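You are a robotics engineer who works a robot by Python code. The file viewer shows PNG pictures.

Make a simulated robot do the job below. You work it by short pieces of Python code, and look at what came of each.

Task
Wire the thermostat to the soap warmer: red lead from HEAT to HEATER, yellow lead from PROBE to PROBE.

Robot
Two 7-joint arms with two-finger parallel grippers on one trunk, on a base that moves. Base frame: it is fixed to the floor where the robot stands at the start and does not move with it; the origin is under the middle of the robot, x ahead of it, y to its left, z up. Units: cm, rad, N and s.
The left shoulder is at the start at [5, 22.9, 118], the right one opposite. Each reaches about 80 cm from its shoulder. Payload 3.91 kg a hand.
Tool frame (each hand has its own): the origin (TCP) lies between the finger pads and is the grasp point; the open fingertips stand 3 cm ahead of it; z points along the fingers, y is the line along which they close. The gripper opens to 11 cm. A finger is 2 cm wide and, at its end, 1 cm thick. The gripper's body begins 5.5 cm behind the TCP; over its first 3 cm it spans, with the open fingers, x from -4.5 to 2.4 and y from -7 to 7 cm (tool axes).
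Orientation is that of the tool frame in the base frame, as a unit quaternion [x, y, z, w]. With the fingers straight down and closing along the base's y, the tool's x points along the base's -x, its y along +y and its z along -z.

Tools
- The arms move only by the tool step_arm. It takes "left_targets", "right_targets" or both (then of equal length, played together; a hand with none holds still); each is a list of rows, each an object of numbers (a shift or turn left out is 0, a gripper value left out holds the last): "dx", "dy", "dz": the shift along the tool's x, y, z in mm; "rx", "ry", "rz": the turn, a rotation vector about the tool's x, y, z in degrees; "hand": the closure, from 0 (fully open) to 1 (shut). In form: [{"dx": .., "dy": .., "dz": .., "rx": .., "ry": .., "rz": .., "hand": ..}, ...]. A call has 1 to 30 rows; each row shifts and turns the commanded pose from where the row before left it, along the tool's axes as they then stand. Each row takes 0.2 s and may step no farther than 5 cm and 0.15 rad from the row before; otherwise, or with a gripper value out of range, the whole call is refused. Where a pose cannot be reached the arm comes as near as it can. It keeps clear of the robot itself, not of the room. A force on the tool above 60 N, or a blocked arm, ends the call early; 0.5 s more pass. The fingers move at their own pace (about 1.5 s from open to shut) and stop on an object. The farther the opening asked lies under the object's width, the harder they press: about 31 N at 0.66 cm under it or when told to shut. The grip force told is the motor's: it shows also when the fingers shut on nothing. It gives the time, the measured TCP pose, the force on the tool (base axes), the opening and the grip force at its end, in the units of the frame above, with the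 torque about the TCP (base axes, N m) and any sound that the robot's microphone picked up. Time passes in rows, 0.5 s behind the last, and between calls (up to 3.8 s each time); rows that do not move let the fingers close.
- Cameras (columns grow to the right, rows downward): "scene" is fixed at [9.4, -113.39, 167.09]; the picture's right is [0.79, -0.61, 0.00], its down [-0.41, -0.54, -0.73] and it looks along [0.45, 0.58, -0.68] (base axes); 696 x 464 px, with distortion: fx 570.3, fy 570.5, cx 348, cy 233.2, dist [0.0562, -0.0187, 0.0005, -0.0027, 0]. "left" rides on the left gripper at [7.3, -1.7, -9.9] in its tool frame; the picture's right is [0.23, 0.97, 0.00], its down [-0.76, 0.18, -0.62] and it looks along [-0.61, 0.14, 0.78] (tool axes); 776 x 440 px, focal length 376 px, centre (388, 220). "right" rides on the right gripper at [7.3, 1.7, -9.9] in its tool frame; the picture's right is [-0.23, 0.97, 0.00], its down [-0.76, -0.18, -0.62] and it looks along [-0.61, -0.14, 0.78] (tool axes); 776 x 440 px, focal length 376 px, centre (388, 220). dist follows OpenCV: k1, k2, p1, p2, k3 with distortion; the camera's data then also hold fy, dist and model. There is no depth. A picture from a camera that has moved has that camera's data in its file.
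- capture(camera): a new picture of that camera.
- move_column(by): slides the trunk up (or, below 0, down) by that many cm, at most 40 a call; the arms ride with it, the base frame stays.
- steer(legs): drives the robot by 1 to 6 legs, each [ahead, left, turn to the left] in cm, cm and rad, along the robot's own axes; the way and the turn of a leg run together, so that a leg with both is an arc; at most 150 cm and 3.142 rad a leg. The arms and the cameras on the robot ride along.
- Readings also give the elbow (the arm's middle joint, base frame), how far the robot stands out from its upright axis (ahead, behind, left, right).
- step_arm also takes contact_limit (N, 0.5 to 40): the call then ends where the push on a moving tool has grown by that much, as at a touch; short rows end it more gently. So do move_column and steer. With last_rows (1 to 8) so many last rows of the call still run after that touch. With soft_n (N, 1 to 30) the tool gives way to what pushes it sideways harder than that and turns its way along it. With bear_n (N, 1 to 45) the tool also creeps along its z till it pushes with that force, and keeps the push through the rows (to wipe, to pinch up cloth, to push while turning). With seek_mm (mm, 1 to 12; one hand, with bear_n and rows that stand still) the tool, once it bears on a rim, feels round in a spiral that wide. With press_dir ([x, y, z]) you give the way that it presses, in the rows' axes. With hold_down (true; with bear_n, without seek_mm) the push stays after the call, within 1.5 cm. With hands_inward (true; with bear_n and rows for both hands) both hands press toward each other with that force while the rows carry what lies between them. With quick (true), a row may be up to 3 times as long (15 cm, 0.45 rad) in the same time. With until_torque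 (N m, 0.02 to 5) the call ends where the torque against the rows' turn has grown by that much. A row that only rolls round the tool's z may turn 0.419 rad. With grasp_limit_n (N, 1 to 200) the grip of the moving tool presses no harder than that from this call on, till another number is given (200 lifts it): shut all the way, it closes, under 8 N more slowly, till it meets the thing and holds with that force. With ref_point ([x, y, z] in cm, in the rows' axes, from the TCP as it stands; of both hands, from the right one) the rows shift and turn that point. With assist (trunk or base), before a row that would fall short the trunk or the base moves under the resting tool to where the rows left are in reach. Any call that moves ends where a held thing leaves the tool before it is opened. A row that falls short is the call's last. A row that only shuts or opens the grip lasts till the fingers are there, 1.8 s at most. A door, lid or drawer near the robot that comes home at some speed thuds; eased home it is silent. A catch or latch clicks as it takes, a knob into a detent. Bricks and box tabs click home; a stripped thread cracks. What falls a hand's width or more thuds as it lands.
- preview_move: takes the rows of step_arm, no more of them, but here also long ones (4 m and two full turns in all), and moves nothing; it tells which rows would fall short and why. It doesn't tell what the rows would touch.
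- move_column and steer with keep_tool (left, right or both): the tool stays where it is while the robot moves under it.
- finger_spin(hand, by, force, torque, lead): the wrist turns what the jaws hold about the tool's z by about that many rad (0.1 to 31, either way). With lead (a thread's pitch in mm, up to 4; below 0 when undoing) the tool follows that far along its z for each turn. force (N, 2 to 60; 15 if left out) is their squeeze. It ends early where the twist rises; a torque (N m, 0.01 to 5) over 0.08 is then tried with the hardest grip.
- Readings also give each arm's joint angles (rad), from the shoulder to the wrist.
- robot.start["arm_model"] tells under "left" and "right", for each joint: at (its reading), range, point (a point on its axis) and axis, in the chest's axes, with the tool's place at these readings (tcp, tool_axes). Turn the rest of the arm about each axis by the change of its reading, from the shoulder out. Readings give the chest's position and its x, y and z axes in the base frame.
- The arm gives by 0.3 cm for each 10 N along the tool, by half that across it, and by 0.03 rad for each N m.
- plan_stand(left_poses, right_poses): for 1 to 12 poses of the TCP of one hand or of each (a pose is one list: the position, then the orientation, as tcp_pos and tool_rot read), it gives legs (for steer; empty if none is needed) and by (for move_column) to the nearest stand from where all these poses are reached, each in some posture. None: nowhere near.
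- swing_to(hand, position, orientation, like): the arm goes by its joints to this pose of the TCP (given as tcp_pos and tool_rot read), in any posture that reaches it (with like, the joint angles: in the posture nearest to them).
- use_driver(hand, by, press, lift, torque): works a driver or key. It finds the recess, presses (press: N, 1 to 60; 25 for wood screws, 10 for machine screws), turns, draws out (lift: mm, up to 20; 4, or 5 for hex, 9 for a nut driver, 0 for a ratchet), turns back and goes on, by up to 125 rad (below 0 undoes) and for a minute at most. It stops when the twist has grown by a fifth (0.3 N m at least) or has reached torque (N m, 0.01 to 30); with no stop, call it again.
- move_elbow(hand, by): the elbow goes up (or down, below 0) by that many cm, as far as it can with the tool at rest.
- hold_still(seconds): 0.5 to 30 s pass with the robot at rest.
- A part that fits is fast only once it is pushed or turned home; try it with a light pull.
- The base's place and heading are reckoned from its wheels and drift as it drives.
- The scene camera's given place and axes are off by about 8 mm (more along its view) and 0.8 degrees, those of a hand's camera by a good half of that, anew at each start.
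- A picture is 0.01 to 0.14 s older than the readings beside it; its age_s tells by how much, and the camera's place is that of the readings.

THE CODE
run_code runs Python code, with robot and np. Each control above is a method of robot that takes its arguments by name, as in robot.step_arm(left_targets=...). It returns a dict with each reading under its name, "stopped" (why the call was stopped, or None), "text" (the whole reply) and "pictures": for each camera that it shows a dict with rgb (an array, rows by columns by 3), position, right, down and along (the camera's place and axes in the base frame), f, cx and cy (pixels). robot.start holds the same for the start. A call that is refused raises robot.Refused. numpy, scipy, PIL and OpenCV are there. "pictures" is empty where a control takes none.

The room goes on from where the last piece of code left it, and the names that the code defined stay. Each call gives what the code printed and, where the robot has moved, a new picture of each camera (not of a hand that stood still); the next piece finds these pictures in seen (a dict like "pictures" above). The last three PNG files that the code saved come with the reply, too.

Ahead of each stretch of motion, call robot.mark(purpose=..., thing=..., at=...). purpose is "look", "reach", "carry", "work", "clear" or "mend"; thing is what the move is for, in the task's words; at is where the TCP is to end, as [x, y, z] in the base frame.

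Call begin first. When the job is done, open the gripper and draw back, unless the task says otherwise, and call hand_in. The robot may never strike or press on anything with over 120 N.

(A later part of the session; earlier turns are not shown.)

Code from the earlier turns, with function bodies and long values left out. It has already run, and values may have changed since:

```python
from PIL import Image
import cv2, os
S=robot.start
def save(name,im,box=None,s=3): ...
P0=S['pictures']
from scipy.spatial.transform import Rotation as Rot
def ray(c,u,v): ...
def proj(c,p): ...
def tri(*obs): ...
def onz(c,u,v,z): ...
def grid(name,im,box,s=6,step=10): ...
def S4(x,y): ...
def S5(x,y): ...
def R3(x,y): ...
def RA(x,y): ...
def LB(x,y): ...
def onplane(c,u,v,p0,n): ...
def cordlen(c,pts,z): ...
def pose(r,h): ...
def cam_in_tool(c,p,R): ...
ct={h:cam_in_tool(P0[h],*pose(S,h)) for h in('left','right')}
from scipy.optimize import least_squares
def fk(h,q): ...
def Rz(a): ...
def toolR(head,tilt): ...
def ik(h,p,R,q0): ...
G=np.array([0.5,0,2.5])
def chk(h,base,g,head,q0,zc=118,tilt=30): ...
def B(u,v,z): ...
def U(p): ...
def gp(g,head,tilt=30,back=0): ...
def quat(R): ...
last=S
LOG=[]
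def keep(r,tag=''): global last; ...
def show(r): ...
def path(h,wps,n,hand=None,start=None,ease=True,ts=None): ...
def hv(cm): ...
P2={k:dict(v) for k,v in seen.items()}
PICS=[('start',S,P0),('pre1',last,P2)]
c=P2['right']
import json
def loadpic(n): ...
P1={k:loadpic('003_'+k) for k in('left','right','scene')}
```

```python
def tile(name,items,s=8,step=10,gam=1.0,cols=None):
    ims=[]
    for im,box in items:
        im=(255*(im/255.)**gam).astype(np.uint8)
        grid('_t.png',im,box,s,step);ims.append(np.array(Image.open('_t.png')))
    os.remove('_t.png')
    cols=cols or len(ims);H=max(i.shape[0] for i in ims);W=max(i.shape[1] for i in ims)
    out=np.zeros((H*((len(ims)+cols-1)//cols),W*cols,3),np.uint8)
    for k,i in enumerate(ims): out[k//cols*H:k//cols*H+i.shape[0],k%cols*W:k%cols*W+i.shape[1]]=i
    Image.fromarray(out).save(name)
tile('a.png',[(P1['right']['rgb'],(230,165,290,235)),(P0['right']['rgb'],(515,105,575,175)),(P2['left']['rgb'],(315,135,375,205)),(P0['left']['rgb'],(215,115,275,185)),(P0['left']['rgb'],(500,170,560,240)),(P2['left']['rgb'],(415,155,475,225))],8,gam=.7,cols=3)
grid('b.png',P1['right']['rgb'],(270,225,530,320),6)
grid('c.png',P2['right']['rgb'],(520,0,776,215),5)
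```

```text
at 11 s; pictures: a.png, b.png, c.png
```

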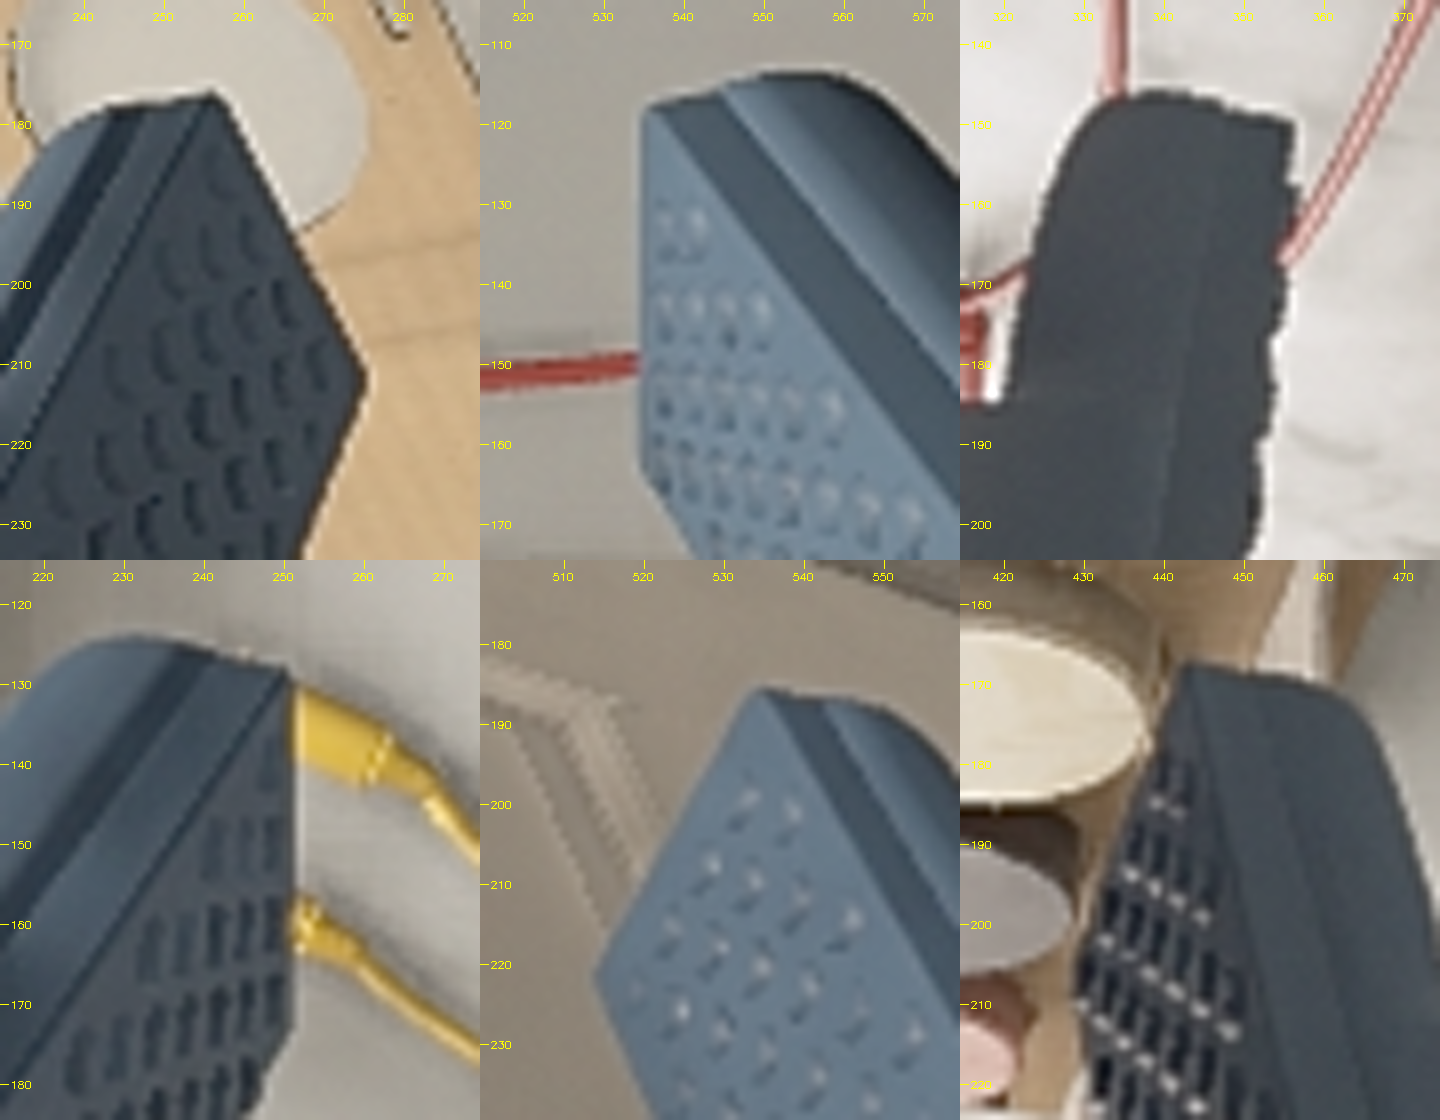

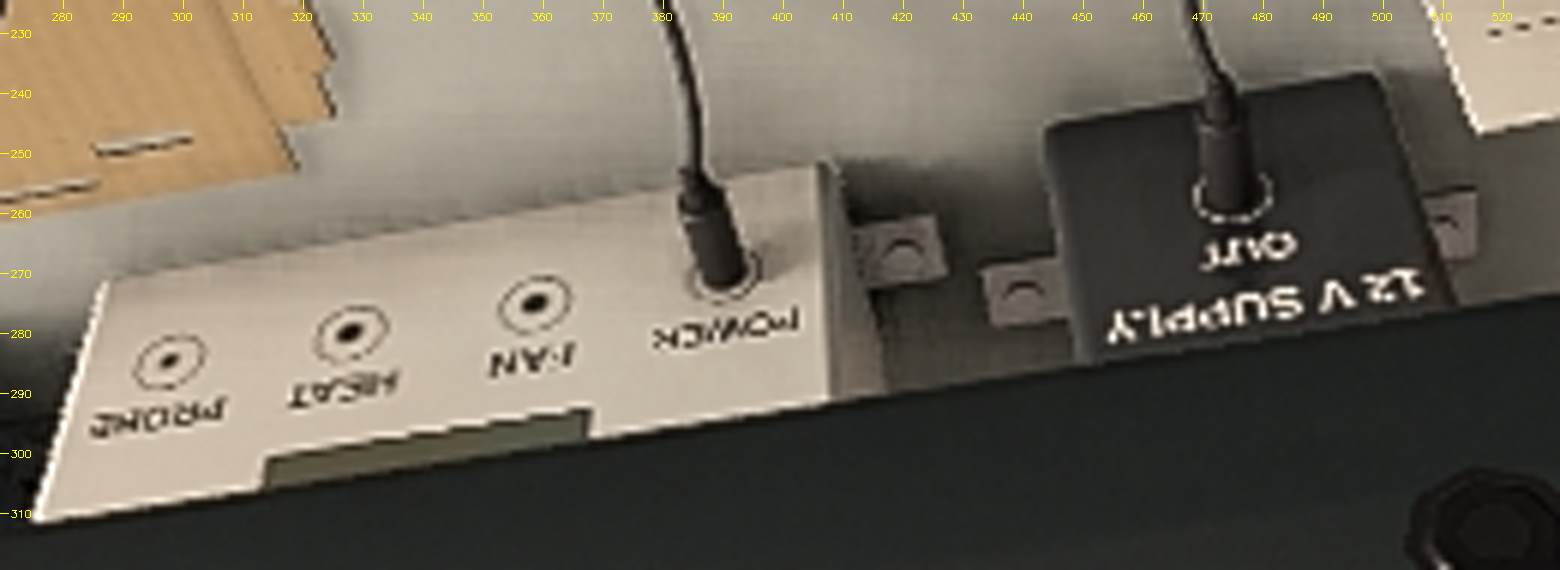

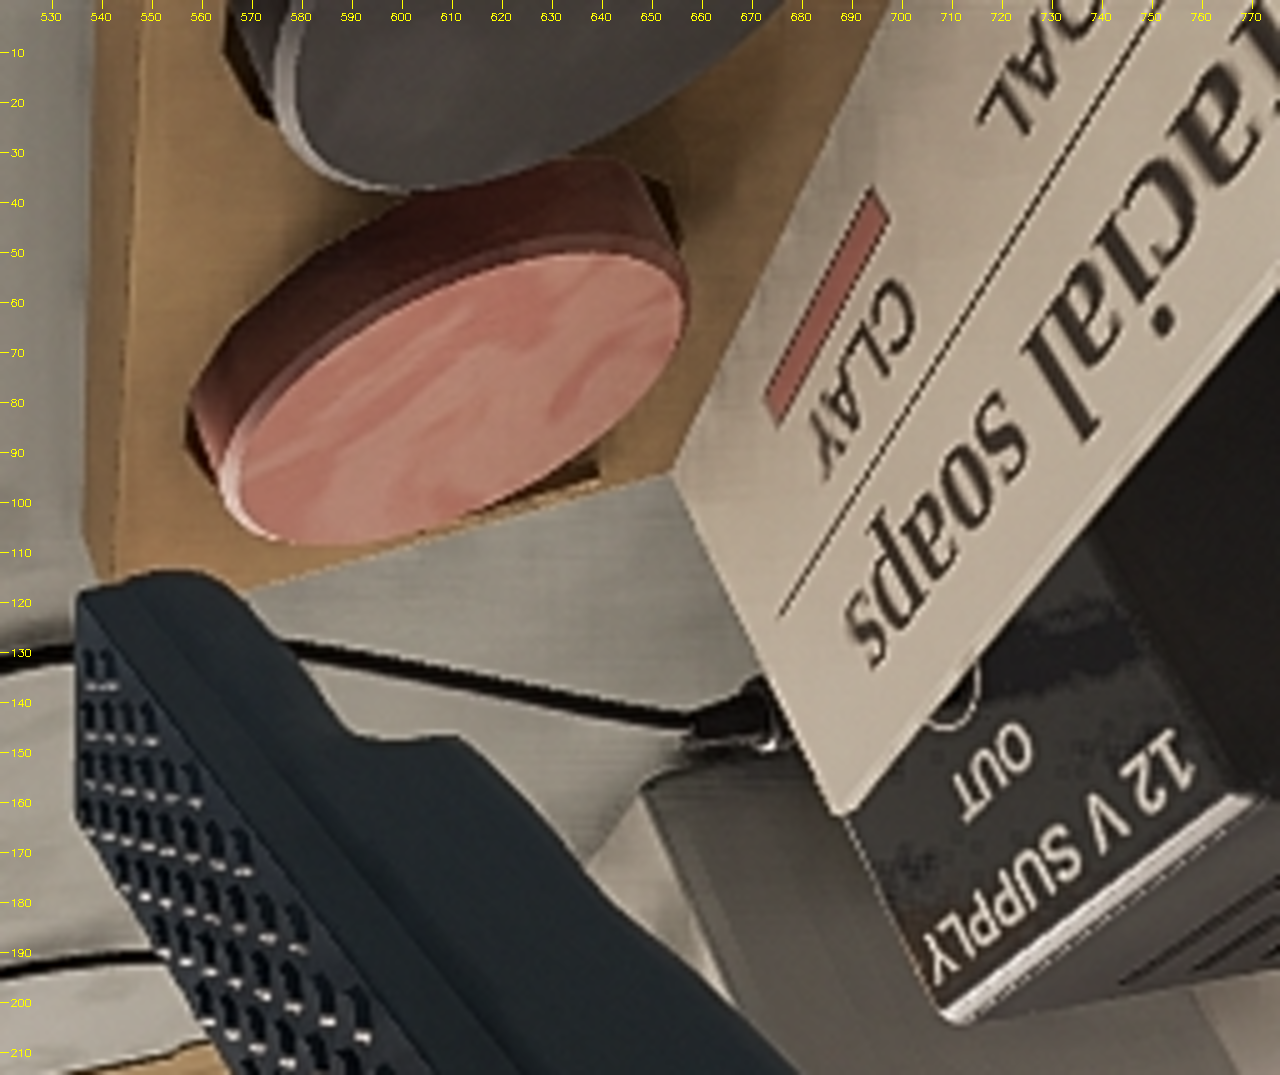

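```python
grid('a.png',P1['right']['rgb'],(90,110,340,270),6)
grid('b.png',P2['right']['rgb'],(430,200,590,280),9)
grid('c.png',P0['scene']['rgb'],(250,140,530,400),5)
```

```text
at 11 s; pictures: a.png, b.png, c.png
```

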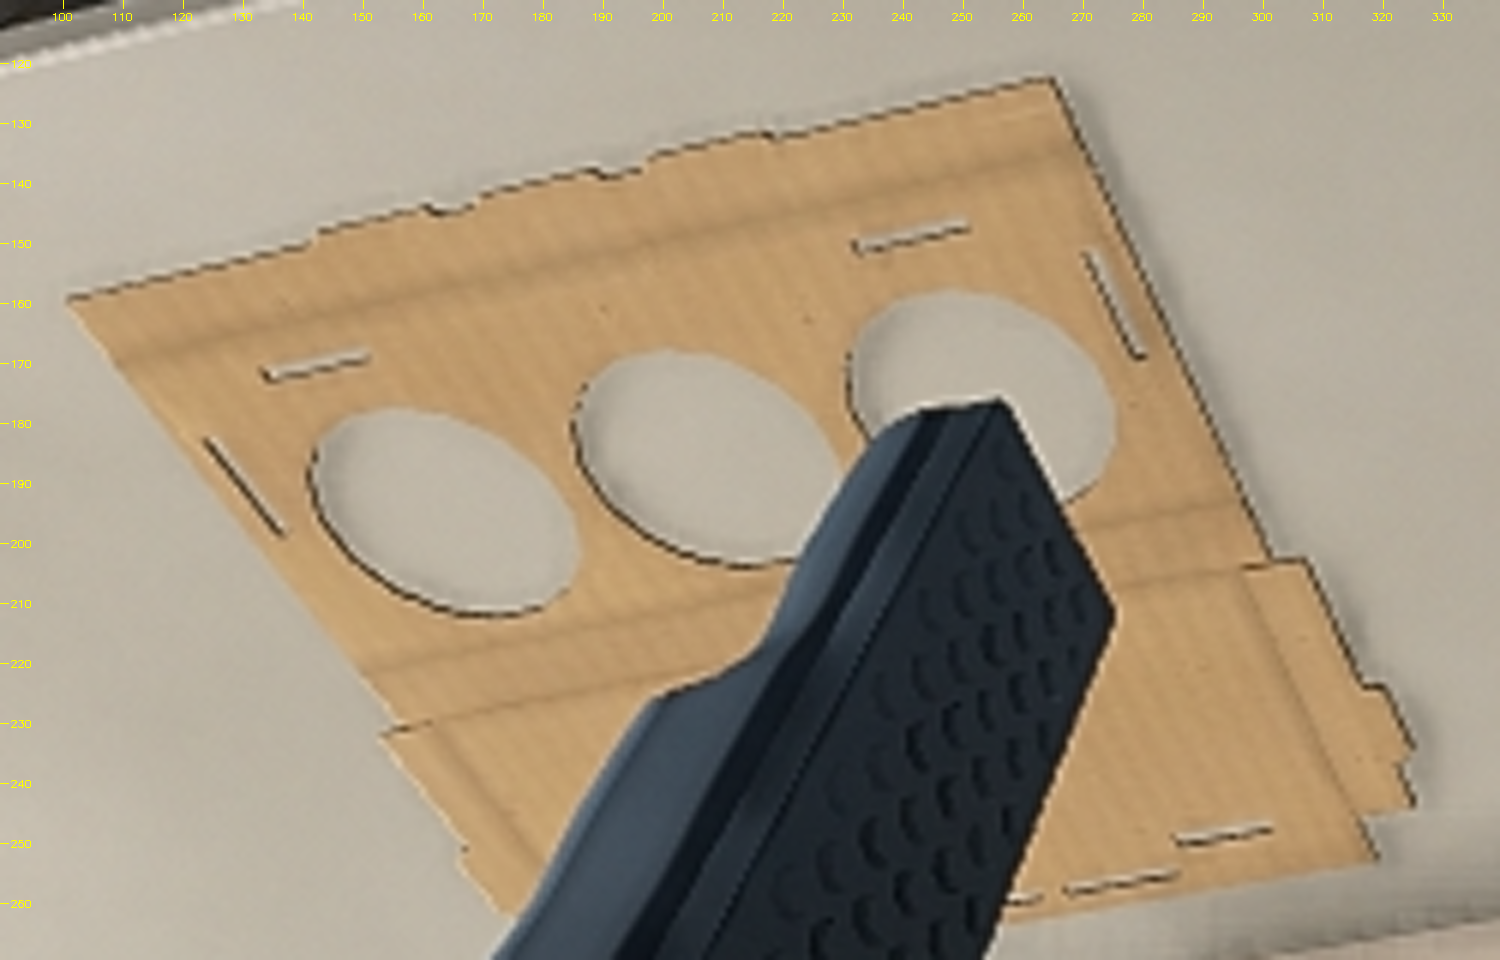

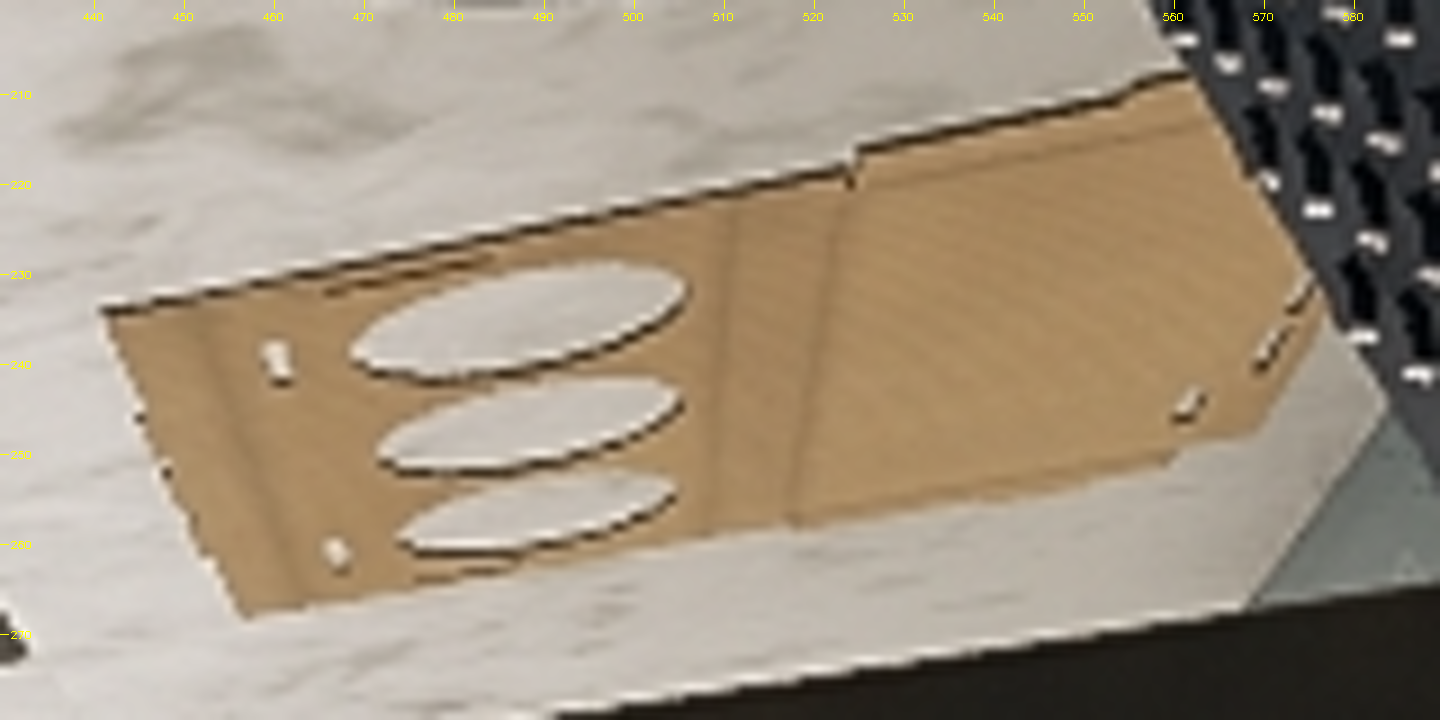

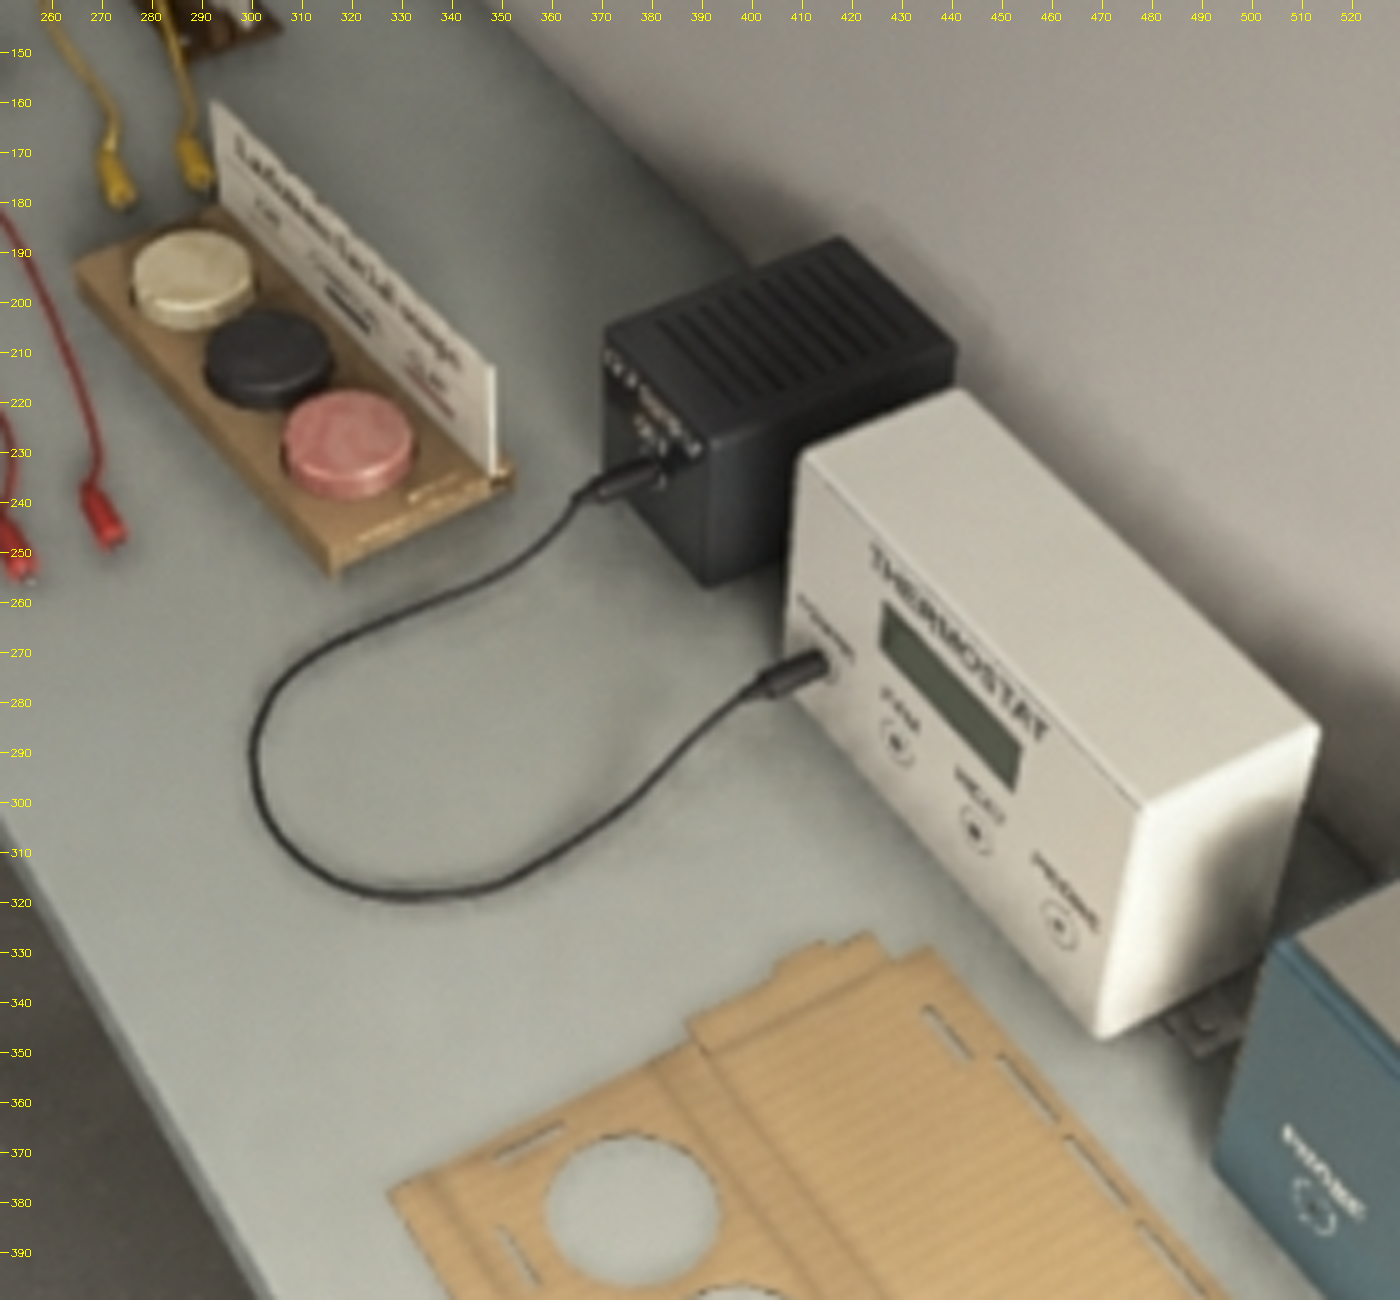

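```python
V={}   # view -> (camera dict, mount, stand)
OBS=[] # (view, landmark, u, v, sigma)
def addview(n,c,m,st): V[n]=(c,m,st)
addview('s',P0['scene'],'scene',None)
for n,P,st in(('0',P0,0),('1',P1,1),('2',P2,1)):
    addview('r'+n,P['right'],'right',st);addview('l'+n,P['left'],'left',st)
def ob(view,box,s,sig=0.5,**pts):
    for k,(x,y) in pts.items(): OBS.append((view,k,box[0]+(x+.5)/s-.5,box[1]+(y+.5)/s-.5,sig))
ob('s',(250,140),5,.6,c1=(387,1192),c2=(685,1022),c3=(932,947),c6=(868,932),FAN=(896,742),HEAT=(974,831),TPROBE=(1059,925),sR=(491,368),sL=(212,100),dL=(74,265),dR=(333,550),pink=(348,432),oat=(193,270),blk=(268,352),lcd1=(879,648),lcd2=(1016,793))
ob('s',(340,170),4,.6,WPROBE=(692,846),HEATER=(801,967),c4=(706,1017),h1=(146,848),h2=(234,975),h3=(330,1108))
ob('s',(160,70),5,.8,s2L=(508,75),s2R=(698,275),Af=(472,915),Bf=(563,884),YAf=(572,547),YBf=(652,530))
ob('r0',(0,120),3,.5,c1=(499,98),c4=(297,481),FAN=(768,534),WPROBE=(360,558),HEATER=(254,564),h1=(466,236),h2=(329,247),h3=(194,256),dR=(1152,298),c7=(162,353))
ob('r0',(400,90),4,.5,Af=(119,196),Ar=(205,195),Bf=(111,307),Br=(194,307),At=(87,196),Bt=(83,307),dL=(613,430),oat=(467,550),blk=(270,570),pink=(82,592),YBt=(638,586),YBf=(675,588),sLb=(591,604),scr2=(1394,624))
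ob('r1',(90,110),6,.5,c1=(1053,77),c5=(66,299),c2=(1306,559),c3=(1379,858),c6=(1415,805),h3=(444,512),c7=(379,736))
ob('r1',(270,225),6,.4,FAN=(534,303),HEAT=(350,332),TPROBE=(169,361),lcd1=(592,408),lcd2=(267,457))
ob('r1',(490,40),5,.5,At=(276,138),Af=(325,131),Ar=(447,114),Bt=(258,316),Bf=(304,308),Br=(418,294),dL=(1050,399),dR=(42,648),sL=(1148,818),sR=(134,1035),sLb=(991,679),oat=(826,603),YAt=(1124,510),YAf=(1184,507),YBt=(1049,648),YBf=(1110,645))
ob('r2',(430,200),9,.5,c1=(103,314),c5=(244,618),c2=(858,151),c4=(1256,431),h1=(520,320),h2=(531,425),h3=(538,512))
ob('r2',(520,0),5,.6,sR=(840,815),pink=(460,397))
ob('r2',(350,20),10,.6,Ar=(296,485),Af=(375,755),Br=(906,345),Bf=(930,625))
ob('l0',(0,0),3,.6,dL=(620,268),pink=(128,235),blk=(315,283),oat=(490,325),sLb=(616,434),s2R=(808,710),s2L=(1254,828),s2Rb=(840,632),scr2=(1206,681),YAr=(785,416))
ob('l1',(120,10),3,.5,dR=(51,45),dL=(662,142),pink=(187,171),blk=(364,199),oat=(534,224),sR=(20,309),sL=(633,395),sLb=(648,329),YAf=(764,273),YAr=(822,294),YBf=(733,351),YBr=(787,370),s2R=(867,598),s2Rb=(864,520))
ob('l2',(360,0),5,.5,YAt=(381,595),YAf=(406,555),YAr=(470,466),YBt=(550,644),YBf=(580,608),YBr=(655,526),dL=(146,706),oat=(282,872),blk=(249,990),s2R=(1185,773),s2Rb=(1127,463))
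# fingertip corners: (mount, sign x, y of pad face, u, v)
FING=[('right',1,-5.485,256.5,175.8),('right',-1,-5.485,275.5,212),('right',1,5.485,534.7,118),('right',-1,5.485,534.7,163),
      ('left',1,-5.495,251,128.2),('left',-1,-5.495,251.2,173),('left',1,5.495,534,185.3),('left',-1,5.495,513.7,221.5),('left',1,-1.62,356.2,149.7),('left',1,1.62,442.5,167.2)]
def cfix(c,d):
    M=np.c_[c['right'],c['down'],c['along']];uu,_,vv=np.linalg.svd(M);M=uu@vv
    e=dict(c);e['position']=c['position']+M@d[:3];M=M@Rot.from_rotvec(d[3:6]).as_matrix()
    e['right'],e['down'],e['along']=M.T;return e
def cmove(c,t,rv,about):
    R=Rot.from_rotvec(rv).as_matrix();e=dict(c);e['position']=about+R@(c['position']-about)+t
    for k in('right','down','along'): e[k]=R@c[k]
    return e
def projn(c,p):
    q=np.atleast_2d(p)-c['position'];x=q@c['right']/(q@c['along']);y=q@c['down']/(q@c['along'])
    if 'dist' in c:
        k1,k2,p1,p2,_=c['dist'];r2=x*x+y*y;k=1+k1*r2+k2*r2*r2
        x,y=x*k+2*p1*x*y+p2*(r2+2*x*x),y*k+p1*(r2+2*y*y)+2*p2*x*y
    return np.c_[c['cx']-PC+c['f']*x,c['cy']-PC+c.get('fy',c['f'])*y]
PC=0.5
STANDS={0:np.array([0,0,0.]),1:np.array([8.86,-9.6,0])}
def BA(ref,verbose=True):
    names=sorted({o[1] for o in OBS if sum(p[1]==o[1] for p in OBS)>1})
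    X0=np.array([LM[n] if n in LM else tri(*[(V[o[0]][0],o[2],o[3]) for o in OBS if o[1]==n])[0] for n in names])
    vs=list(V);sts=[s for s in STANDS if s!=ref];ms=['left','right','scene']
    idx={v:[(names.index(o[1]),o[2],o[3],o[4]) for o in OBS if o[0]==v and o[1] in names] for v in vs}
    def unpack(x):
        D=dict(zip(ms,x[:18].reshape(3,6)));fw,fz=x[18:20];k=20
        so=dict(zip(sts,x[k:k+3*len(sts)].reshape(-1,3)));k+=3*len(sts)
        vo=dict(zip(vs,x[k:k+6*len(vs)].reshape(-1,6)));k+=6*len(vs)
        return D,fw,fz,so,vo,x[k:].reshape(-1,3)
    def cam(v,D,so,vo):
        c,m,st=V[v];c=cfix(c,D[m]+vo[v])
        st=0 if st is None else st
        if st in so: c=cmove(c,np.r_[so[st][:2],0],[0,0,so[st][2]],STANDS[st])
        return c
    def f(x):
        D,fw,fz,so,vo,X=unpack(x);res=[]
        for v in vs:
            if not idx[v]: continue
            a=np.array(idx[v]);res.append(((projn(cam(v,D,so,vo),X[a[:,0].astype(int)])-a[:,1:3])/a[:,3:4]).ravel())
        for m,sx,y,u,v in FING: res.append((projn(cfix(ct[m],D[m]),np.array([sx*fw,y,fz]))[0]-[u,v])/.5)
        for m in ms: res.append(D[m]/(np.r_[[.5]*2,.9,[.01]*3] if m=='scene' else np.r_[[.3]*3,[.006]*3]))
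        res.append([(fw-.95)/.1,(fz-3)/.05])
        for s in so: res.append(so[s]/([.4,.4,.008] if len(STANDS)<3 else [1.5,1.5,.02]))
        for v in vo: res.append(vo[v]/np.r_[[.05]*3,[.0015]*3])
        return np.concatenate(res)
    x0=np.r_[np.zeros(18),.95,3,np.zeros(3*len(sts)+6*len(vs)),X0.ravel()]
    r=least_squares(f,x0,loss='soft_l1',f_scale=2,x_scale='jac',max_nfev=40)
    D,fw,fz,so,vo,X=unpack(r.x)
    LM.update(dict(zip(names,X)));MD.update(D)
    if verbose:
        print('rms',np.sqrt(np.mean(r.fun**2)).round(2),'fw,fz',round(fw,2),round(fz,2),{s:so[s].round(3) for s in so})
        for m in ms: print(m,D[m][:3].round(2),np.degrees(D[m][3:]).round(2))
        for v in vs:
            if idx[v]:
                a=np.array(idx[v]);e=np.linalg.norm(projn(cam(v,D,so,vo),X[a[:,0].astype(int)])-a[:,1:3],axis=1)
                print(v,e.mean().round(2),[(names[int(i)],round(k,1)) for i,k in zip(a[:,0],e) if k>1.3])
        print('fing',[ (projn(cfix(ct[m],D[m]),np.array([sx*fw,y,fz]))[0]-[u,v]).round(1).tolist() for m,sx,y,u,v in FING])
    return {v:cam(v,D,so,vo) for v in vs}
LM={};MD={}
CV=BA(1)
for k in LM: print(k,U(LM[k]))
```

```text
rms 0.61 fw,fz 0.95 2.99 {0: array([ 0.056, -0.164,  0.   ])}
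left [-0.22 -0.53 -0.05] [ 0.42 -0.06  0.36]
right [-0.25 -0.14 -0.33] [ 0.02  0.04 -0.25]
scene [-0.52 -0.04  0.04] [-0.1  -0.39  0.4 ]
s 0.3 []
r0 0.3 []
l0 0.65 [('YAr', np.float64(1.6))]
r1 0.2 []
l1 0.48 []
r2 0.38 [('pink', np.float64(1.6))]
l2 0.28 []
fing [[0.1, 0.1], [0.1, 0.2], [0.3, -0.0], [-0.3, -0.5], [0.1, -0.2], [-0.3, -0.3], [0.1, 0.4], [0.1, 0.6], [1.6, 0.1], [-1.4, -0.5]]
Af [ 47.84 -29.69  85.72]
Ar [ 48.05 -27.16  85.68]
At [ 47.77 -30.67  85.67]
Bf [ 51.7  -29.97  85.69]
Br [ 51.9  -27.45  85.7 ]
Bt [ 51.74 -30.89  85.49]
FAN [ 70.96 -57.35  88.99]
HEAT [ 70.97 -62.09  88.98]
HEATER [ 71.11 -85.48  88.98]
TPROBE [ 71.01 -66.86  88.97]
WPROBE [ 71.11 -79.57  88.97]
YAf [61.48 -9.01 85.56]
YAr [61.93 -6.41 85.48]
YAt [ 61.28 -10.39  85.53]
YBf [65.25 -9.65 85.6 ]
YBr [65.71 -7.01 85.55]
YBt [ 65.07 -11.06  85.52]
blk [ 61.43 -24.88  87.66]
c1 [ 47.18 -62.48  85.25]
c2 [ 59.26 -61.69  85.29]
c3 [ 68.76 -63.24  85.11]
c4 [ 68.71 -84.04  85.28]
c5 [ 47.22 -84.74  85.38]
c6 [ 67.07 -61.68  85.3 ]
c7 [ 59.81 -86.21  84.71]
dL [ 57.01 -13.86  86.73]
dR [ 58.63 -36.24  86.88]
h1 [ 53.85 -67.17  85.23]
h2 [ 53.88 -73.71  85.27]
h3 [ 53.84 -80.11  85.38]
lcd1 [ 71.01 -55.75  92.54]
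lcd2 [ 71.06 -63.69  92.54]
oat [ 60.91 -18.29  87.7 ]
pink [ 61.92 -31.42  87.8 ]
s2L [71.87 20.62 93.07]
s2R [72.04 -1.93 92.96]
s2Rb [71.65 -1.87 87.17]
sL [ 64.78 -13.27  92.58]
sLb [ 64.6  -13.31  86.89]
sR [ 66.29 -35.69  92.76]
scr2 [69.33 17.23 85.6 ]
at 11 s; pictures: none, as the robot has not moved
```

```python
def hd(a): return np.array([np.cos(np.radians(a)),np.sin(np.radians(a)),0])
gA=np.array([47.84,-29.69,85.78])-1.8*hd(-94.7)
pA=gp(gA,-94.7);p1=gp(gA,-94.7,back=3)
rows=path('right',[p1],8,hand=hv(2.8))
robot.mark(purpose='reach',thing='red lead',at=list(pA[0]))
r=keep(robot.step_arm(right_targets=rows),'Rnear');show(r);print(U(p1[0]+p1[1]@G))
```

```text
stopped None t 12.8 base [8.86, -9.6, -0.135] chest [8.81, -9.33, 118.14]
left G [ 56.18   7.92 103.05] head -93.7 tilt 30.2 roll 0.1 F [ 1.3  0.3 -0.4] open 3.24 0.0 q [ 1.54  0.93 -1.41  1.75  1.96 -1.35 -0.84]
right G [ 48.28 -26.51  88.47] head -94.3 tilt 30.3 roll 0.1 F [0.4 1.1 0.3] open 2.85 0.1 q [ 1.82  0.36 -2.22  1.9  -1.54  1.5  -0.04]
[ 48.11 -26.4   88.38]
at 13 s; pictures: scene, right
```

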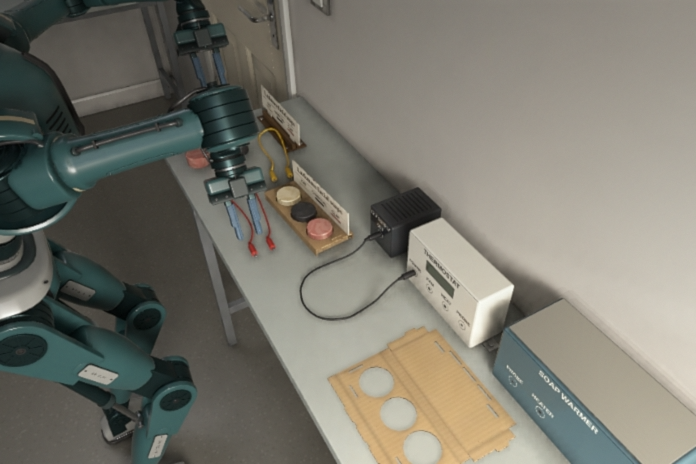

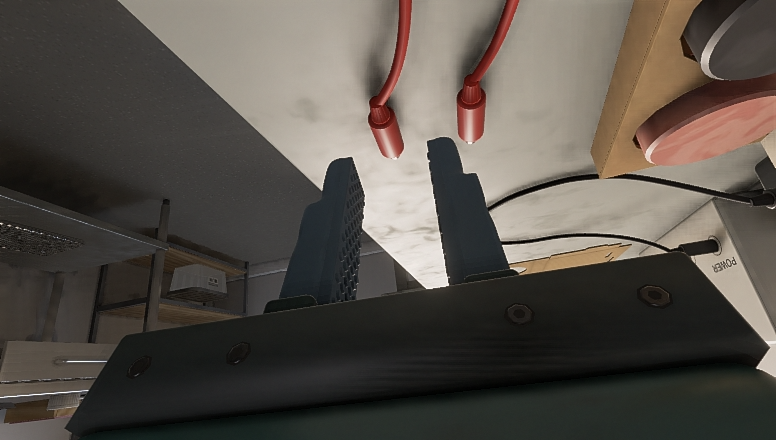

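```python
def snap(tag):
    P={k:dict(v) for k,v in seen.items()};PICS.append((tag,last,P));return P
def cc(P,h): return cfix(P[h],MD[h])
def circ(p,a,r,n=48):
    a=a/np.linalg.norm(a);e1=np.cross(a,[0,0,1.]);e1/=np.linalg.norm(e1);e2=np.cross(a,e1)
    t=np.linspace(0,2*np.pi,n)[:,None];return p+r*(np.cos(t)*e1+np.sin(t)*e2)
def plugcurves(f,a,L=2.55,r=.59,pin=1.0,pr=.275):
    return [circ(f,a,r),circ(f-L*a,a,r),circ(f+pin*a,a,pr),circ(f-(L+1)*a,a,.3)]
def overlay(name,c,box,curves,s=10,gam=1.0,pts=()):
    im=(255*(c['rgb']/255.)**gam).astype(np.uint8)
    grid(name,im,box,s);a=np.array(Image.open(name))
    for cu in curves:
        q=(projn(c,cu)-box[:2]+.5)*s-.5
        cv2.polylines(a,[np.round(q*16).astype(np.int32)],False,(0,255,0),1,cv2.LINE_AA,4)
    for p in pts:
        q=((projn(c,p)[0]-box[:2]+.5)*s-.5).round().astype(int);cv2.drawMarker(a,tuple(map(int,q)),(0,255,255),0,14,1)
    Image.fromarray(a).save(name)
P3=snap('Rnear');c=cc(P3,'right')
ax=lambda f,r:(LM[f]-LM[r])/np.linalg.norm(LM[f]-LM[r])
overlay('a.png',c,(345,65,500,175),plugcurves(LM['Af'],ax('Af','Ar'))+plugcurves(LM['Bf'],ax('Bf','Br')),9)
```

```text
at 13 s; pictures: a.png
```

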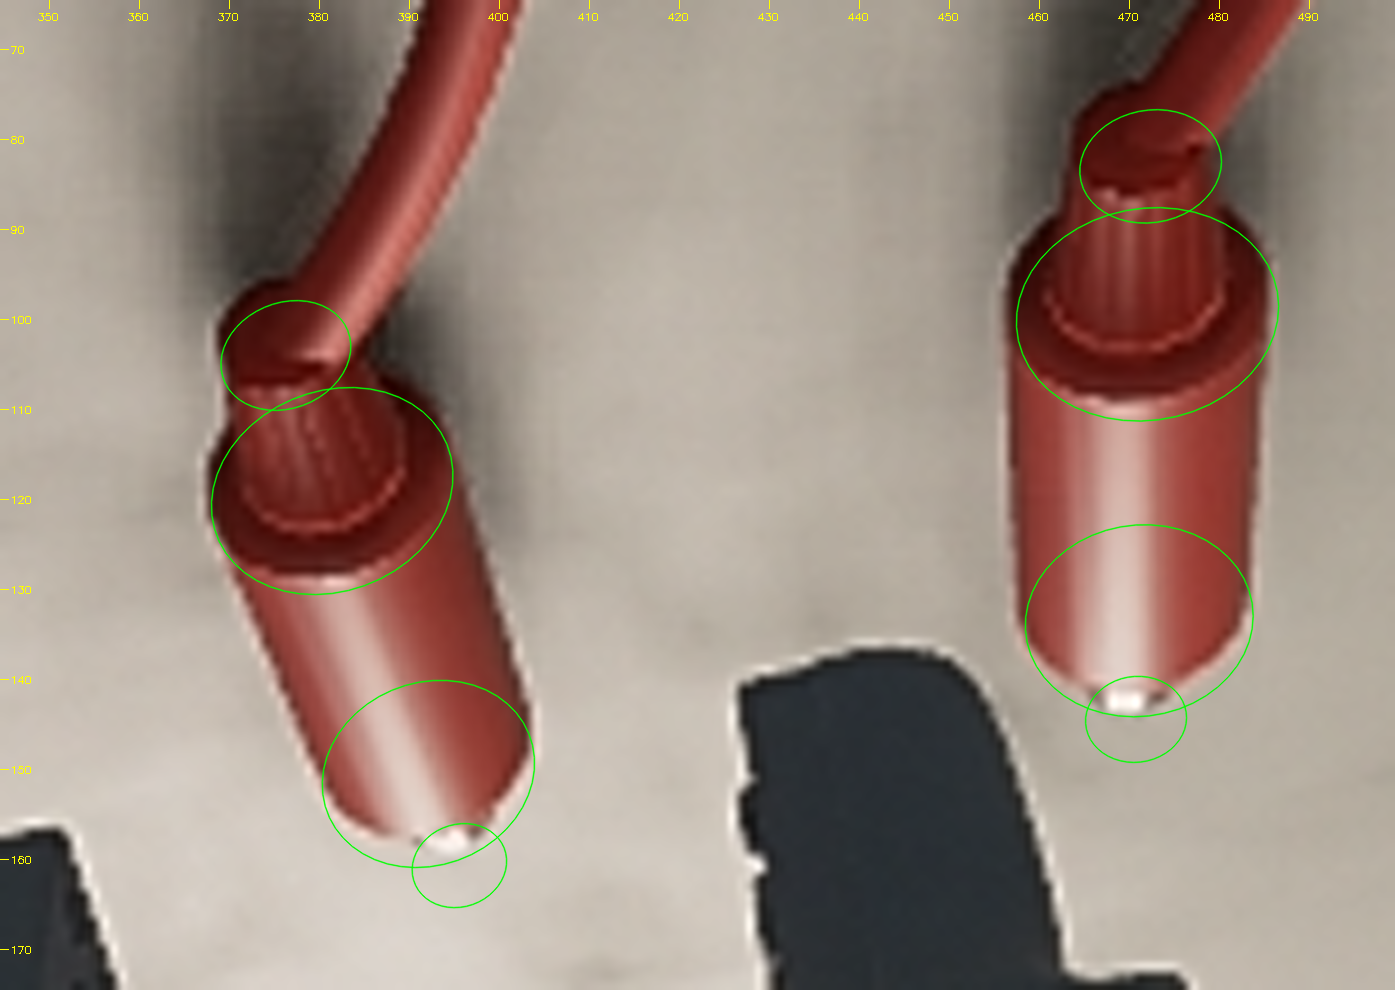

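```python
addview('r3',P3['right'],'right',1)
OBS+= [('r3','Ar',381.2,117.3,.4),('r3','Af',391.9,147.8,.5),('r3','Br',470.7,97.5,.4),('r3','Bf',470.4,131,.5)]
FING+=[('right',1,-1.425,351.8,156.3),('right',1,1.425,426.6,140.3)]
CV=BA(1,False)
for k in('Af','Ar','Bf','Br','c1','h1','HEAT'): print(k,U(LM[k]))
fA=U(LM['Af']);gA=np.r_[fA[:2],85.75]-1.8*hd(-94.7)
pA=gp(gA,-94.7)
robot.mark(purpose='reach',thing='red lead',at=list(pA[0]))
r=keep(robot.step_arm(right_targets=path('right',[pA],5),contact_limit=4),'Rdown');show(r);print(gA)
```

```text
Af [ 47.85 -29.69  85.65]
Ar [ 48.05 -27.16  85.64]
Bf [ 51.7  -29.96  85.63]
Br [ 51.89 -27.45  85.64]
c1 [ 47.18 -62.52  85.16]
h1 [ 53.86 -67.21  85.14]
HEAT [ 71.   -62.13  88.89]
stopped None t 14.4 base [8.86, -9.6, -0.135] chest [8.83, -9.51, 117.88]
left G [ 56.08   7.89 103.06] head -93.7 tilt 30.2 roll 0.1 F [-0.2  0.3  0.9] open 3.24 0.0 q [ 1.55  0.93 -1.41  1.75  1.97 -1.35 -0.84]
right G [ 47.95 -27.9   85.63] head -95.0 tilt 30.4 roll -0.0 F [0.7 0.1 1.1] open 2.85 0.0 q [ 1.76  0.4  -2.24  1.9  -1.61  1.48 -0.03]
[ 47.99748932 -27.8960527   85.75      ]
at 14 s; pictures: scene, right
```

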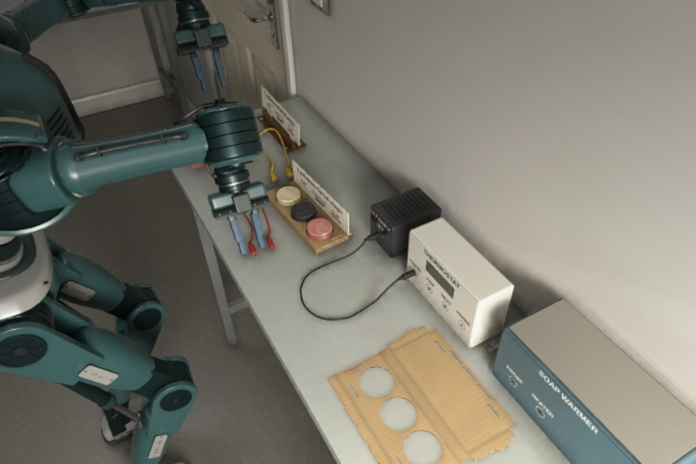

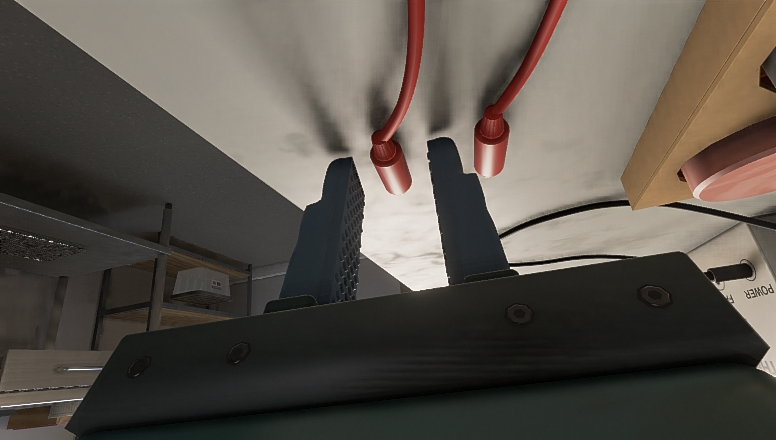

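```python
P4=snap('Rdown');c=cc(P4,'right')
overlay('a.png',c,(335,95,520,210),plugcurves(LM['Af'],ax('Af','Ar'))+plugcurves(LM['Bf'],ax('Bf','Br')),8)
robot.mark(purpose='reach',thing='red lead',at=last['right_tcp_pos'])
r=keep(robot.step_arm(right_targets=[{'hand':1.0}]),'Rshut');show(r);print(r['text'])
```

```text
stopped None t 15.2 base [8.86, -9.6, -0.135] chest [8.83, -9.5, 117.88]
left G [ 56.07   7.89 103.05] head -93.7 tilt 30.2 roll 0.1 F [ 0.6 -0.1 -0.6] open 3.24 0.0 q [ 1.55  0.93 -1.41  1.75  1.97 -1.35 -0.84]
right G [ 47.95 -27.89  85.63] head -95.0 tilt 29.7 roll -0.2 F [-0.4 -0.1  1.8] open 1.11 30.9 q [ 1.76  0.41 -2.24  1.9  -1.61  1.47 -0.03]
time_s: 15.2
left_tcp_pos: [56.78, 0.82, 105.46]
left_tool_rot: [0.749, 0.609, -0.201, 0.165]
left_ft_force: [0.6, -0.2, -0.6]
left_mean force: [0.19, -0.08, 0.04]
left_wrist_torque: [0.01, 0.01, -0.01]
left_opening: 3.24
left_grip_force: 0.0
left_joint angles: [1.546, 0.93, -1.412, 1.751, 1.967, -1.349, -0.836]
left_elbow: [40.1, 33.08, 117.91]
right_tcp_pos: [43.79, -33.51, 88.05]
right_tool_rot: [0.756, 0.602, -0.202, 0.158]
right_ft_force: [-0.4, 0.0, 1.8]
right_mean force: [-0.24, 0.17, 0.12]
right_wrist_torque: [0.01, -0.02, -0.02]
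right_opening: 1.11
right_grip_force: 30.9
right_joint angles: [1.756, 0.407, -2.241, 1.902, -1.611, 1.473, -0.031]
right_elbow: [37.58, -47.52, 122.11]
right joints allow a turn about the tool's z of: [2.967, -2.967]
trunk travel left (down, up): [-40.0, 10.3]
robot x, y, heading: [8.86, -9.6, -0.135]
stands out: [52.3, 29.5, 53.2, 40.6]
chest position: [8.83, -9.5, 117.88]
chest axes: [[0.9907, -0.1363, 0.0], [0.1363, 0.9907, 0.0], [0.0, 0.0, 1.0]]
at 15 s; pictures: scene, right, a.png
```

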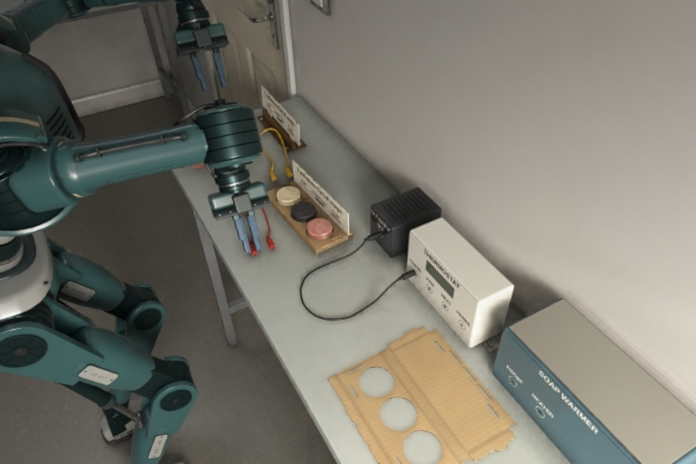

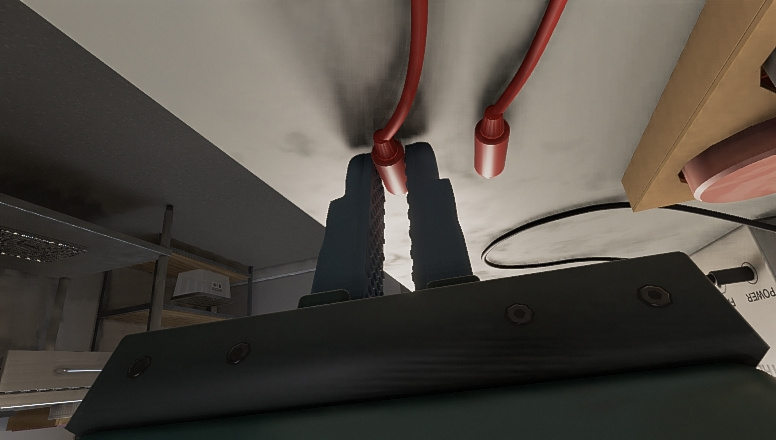

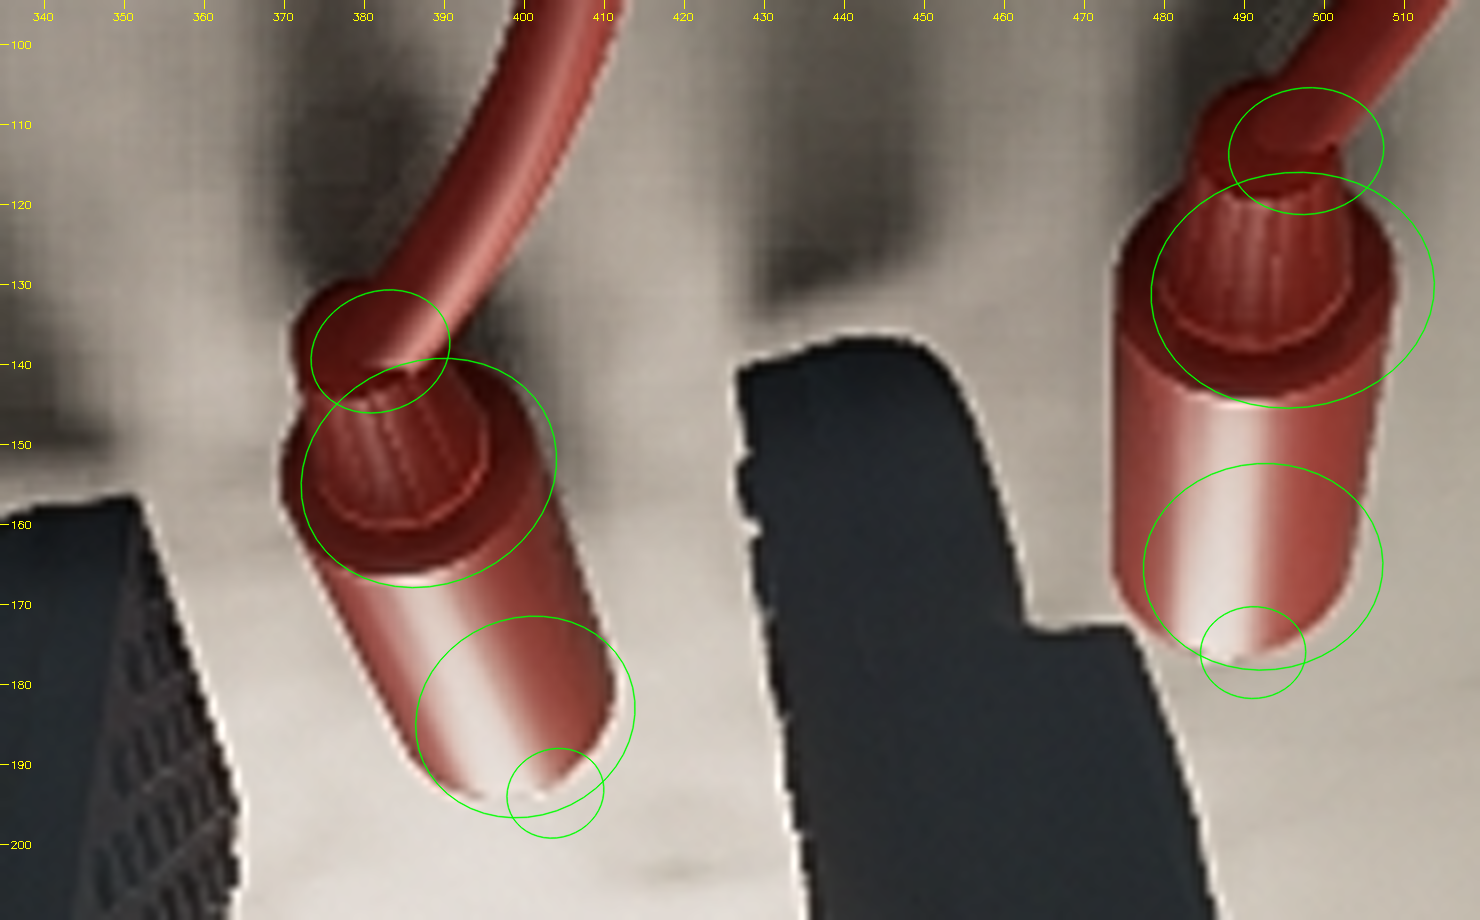

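```python
P5=snap('Rshut')
w1=gp((47.6,-31,89),-95);w2=gp((46,-50,91),-92)
pL=gp((51.85,-28.2,85.7),-94.5,back=8)
rr=path('right',[w1,w2],14);rl=path('left',[pL],14,hand=hv(2.8))
print(robot.preview_move(left_targets=rl,right_targets=rr)['text'])
robot.mark(purpose='reach',thing='red lead',at=list(pL[0]))
r=keep(robot.step_arm(left_targets=rl,right_targets=rr),'Lpre');show(r)
```

```text
every row is in reach
stopped None t 18.5 base [8.86, -9.6, -0.135] chest [8.75, -9.42, 118.05]
left G [ 52.25 -23.9   92.7 ] head -94.8 tilt 30.0 roll -0.2 F [-0.2  0.3  0.2] open 2.85 0.2 q [ 1.43  0.08 -1.61  1.46  1.6  -1.01 -0.32]
right G [ 46.21 -50.08  91.28] head -91.8 tilt 30.3 roll 0.4 F [-0.6 -0.4  0.9] open 1.1 30.7 q [ 1.86  1.25 -2.18  2.12 -2.    1.66 -0.63]
at 18 s; pictures: scene, right, left
```

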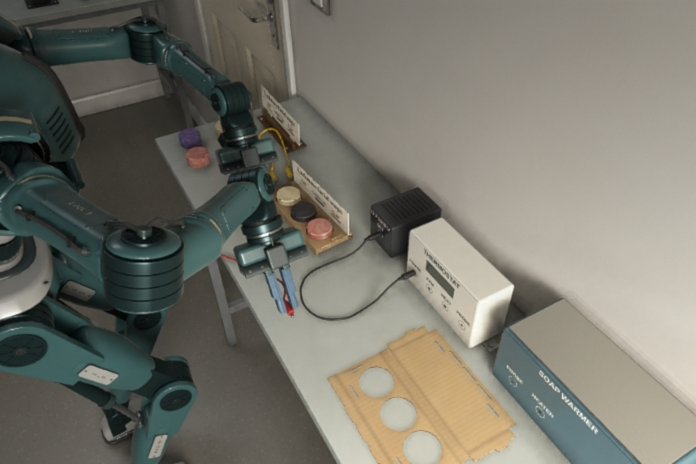

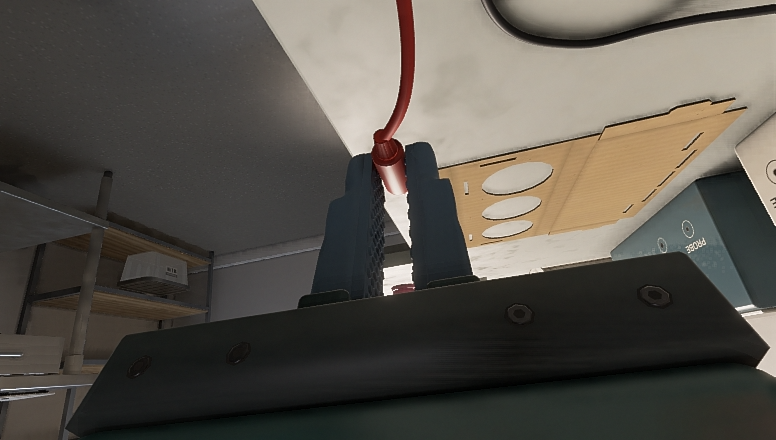

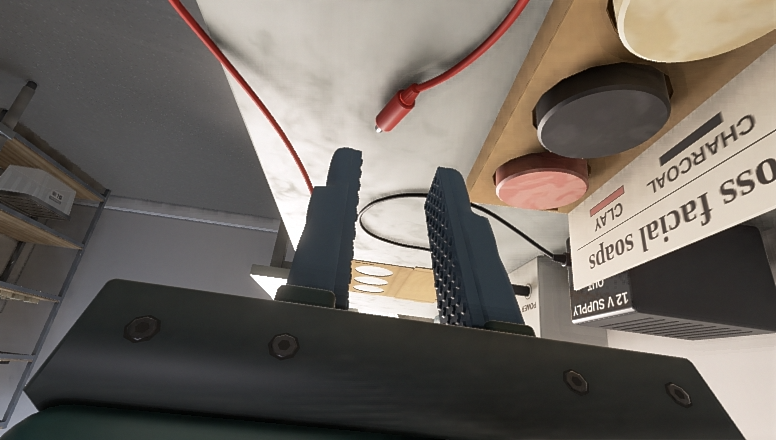

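```python
P6=snap('Lpre');c=cc(P6,'left')
grid('a.png',c['rgb'],(360,70,440,145),12)
grid('b.png',P6['right']['rgb'],(345,115,445,210),10)
```

```text
at 18 s; pictures: a.png, b.png
```

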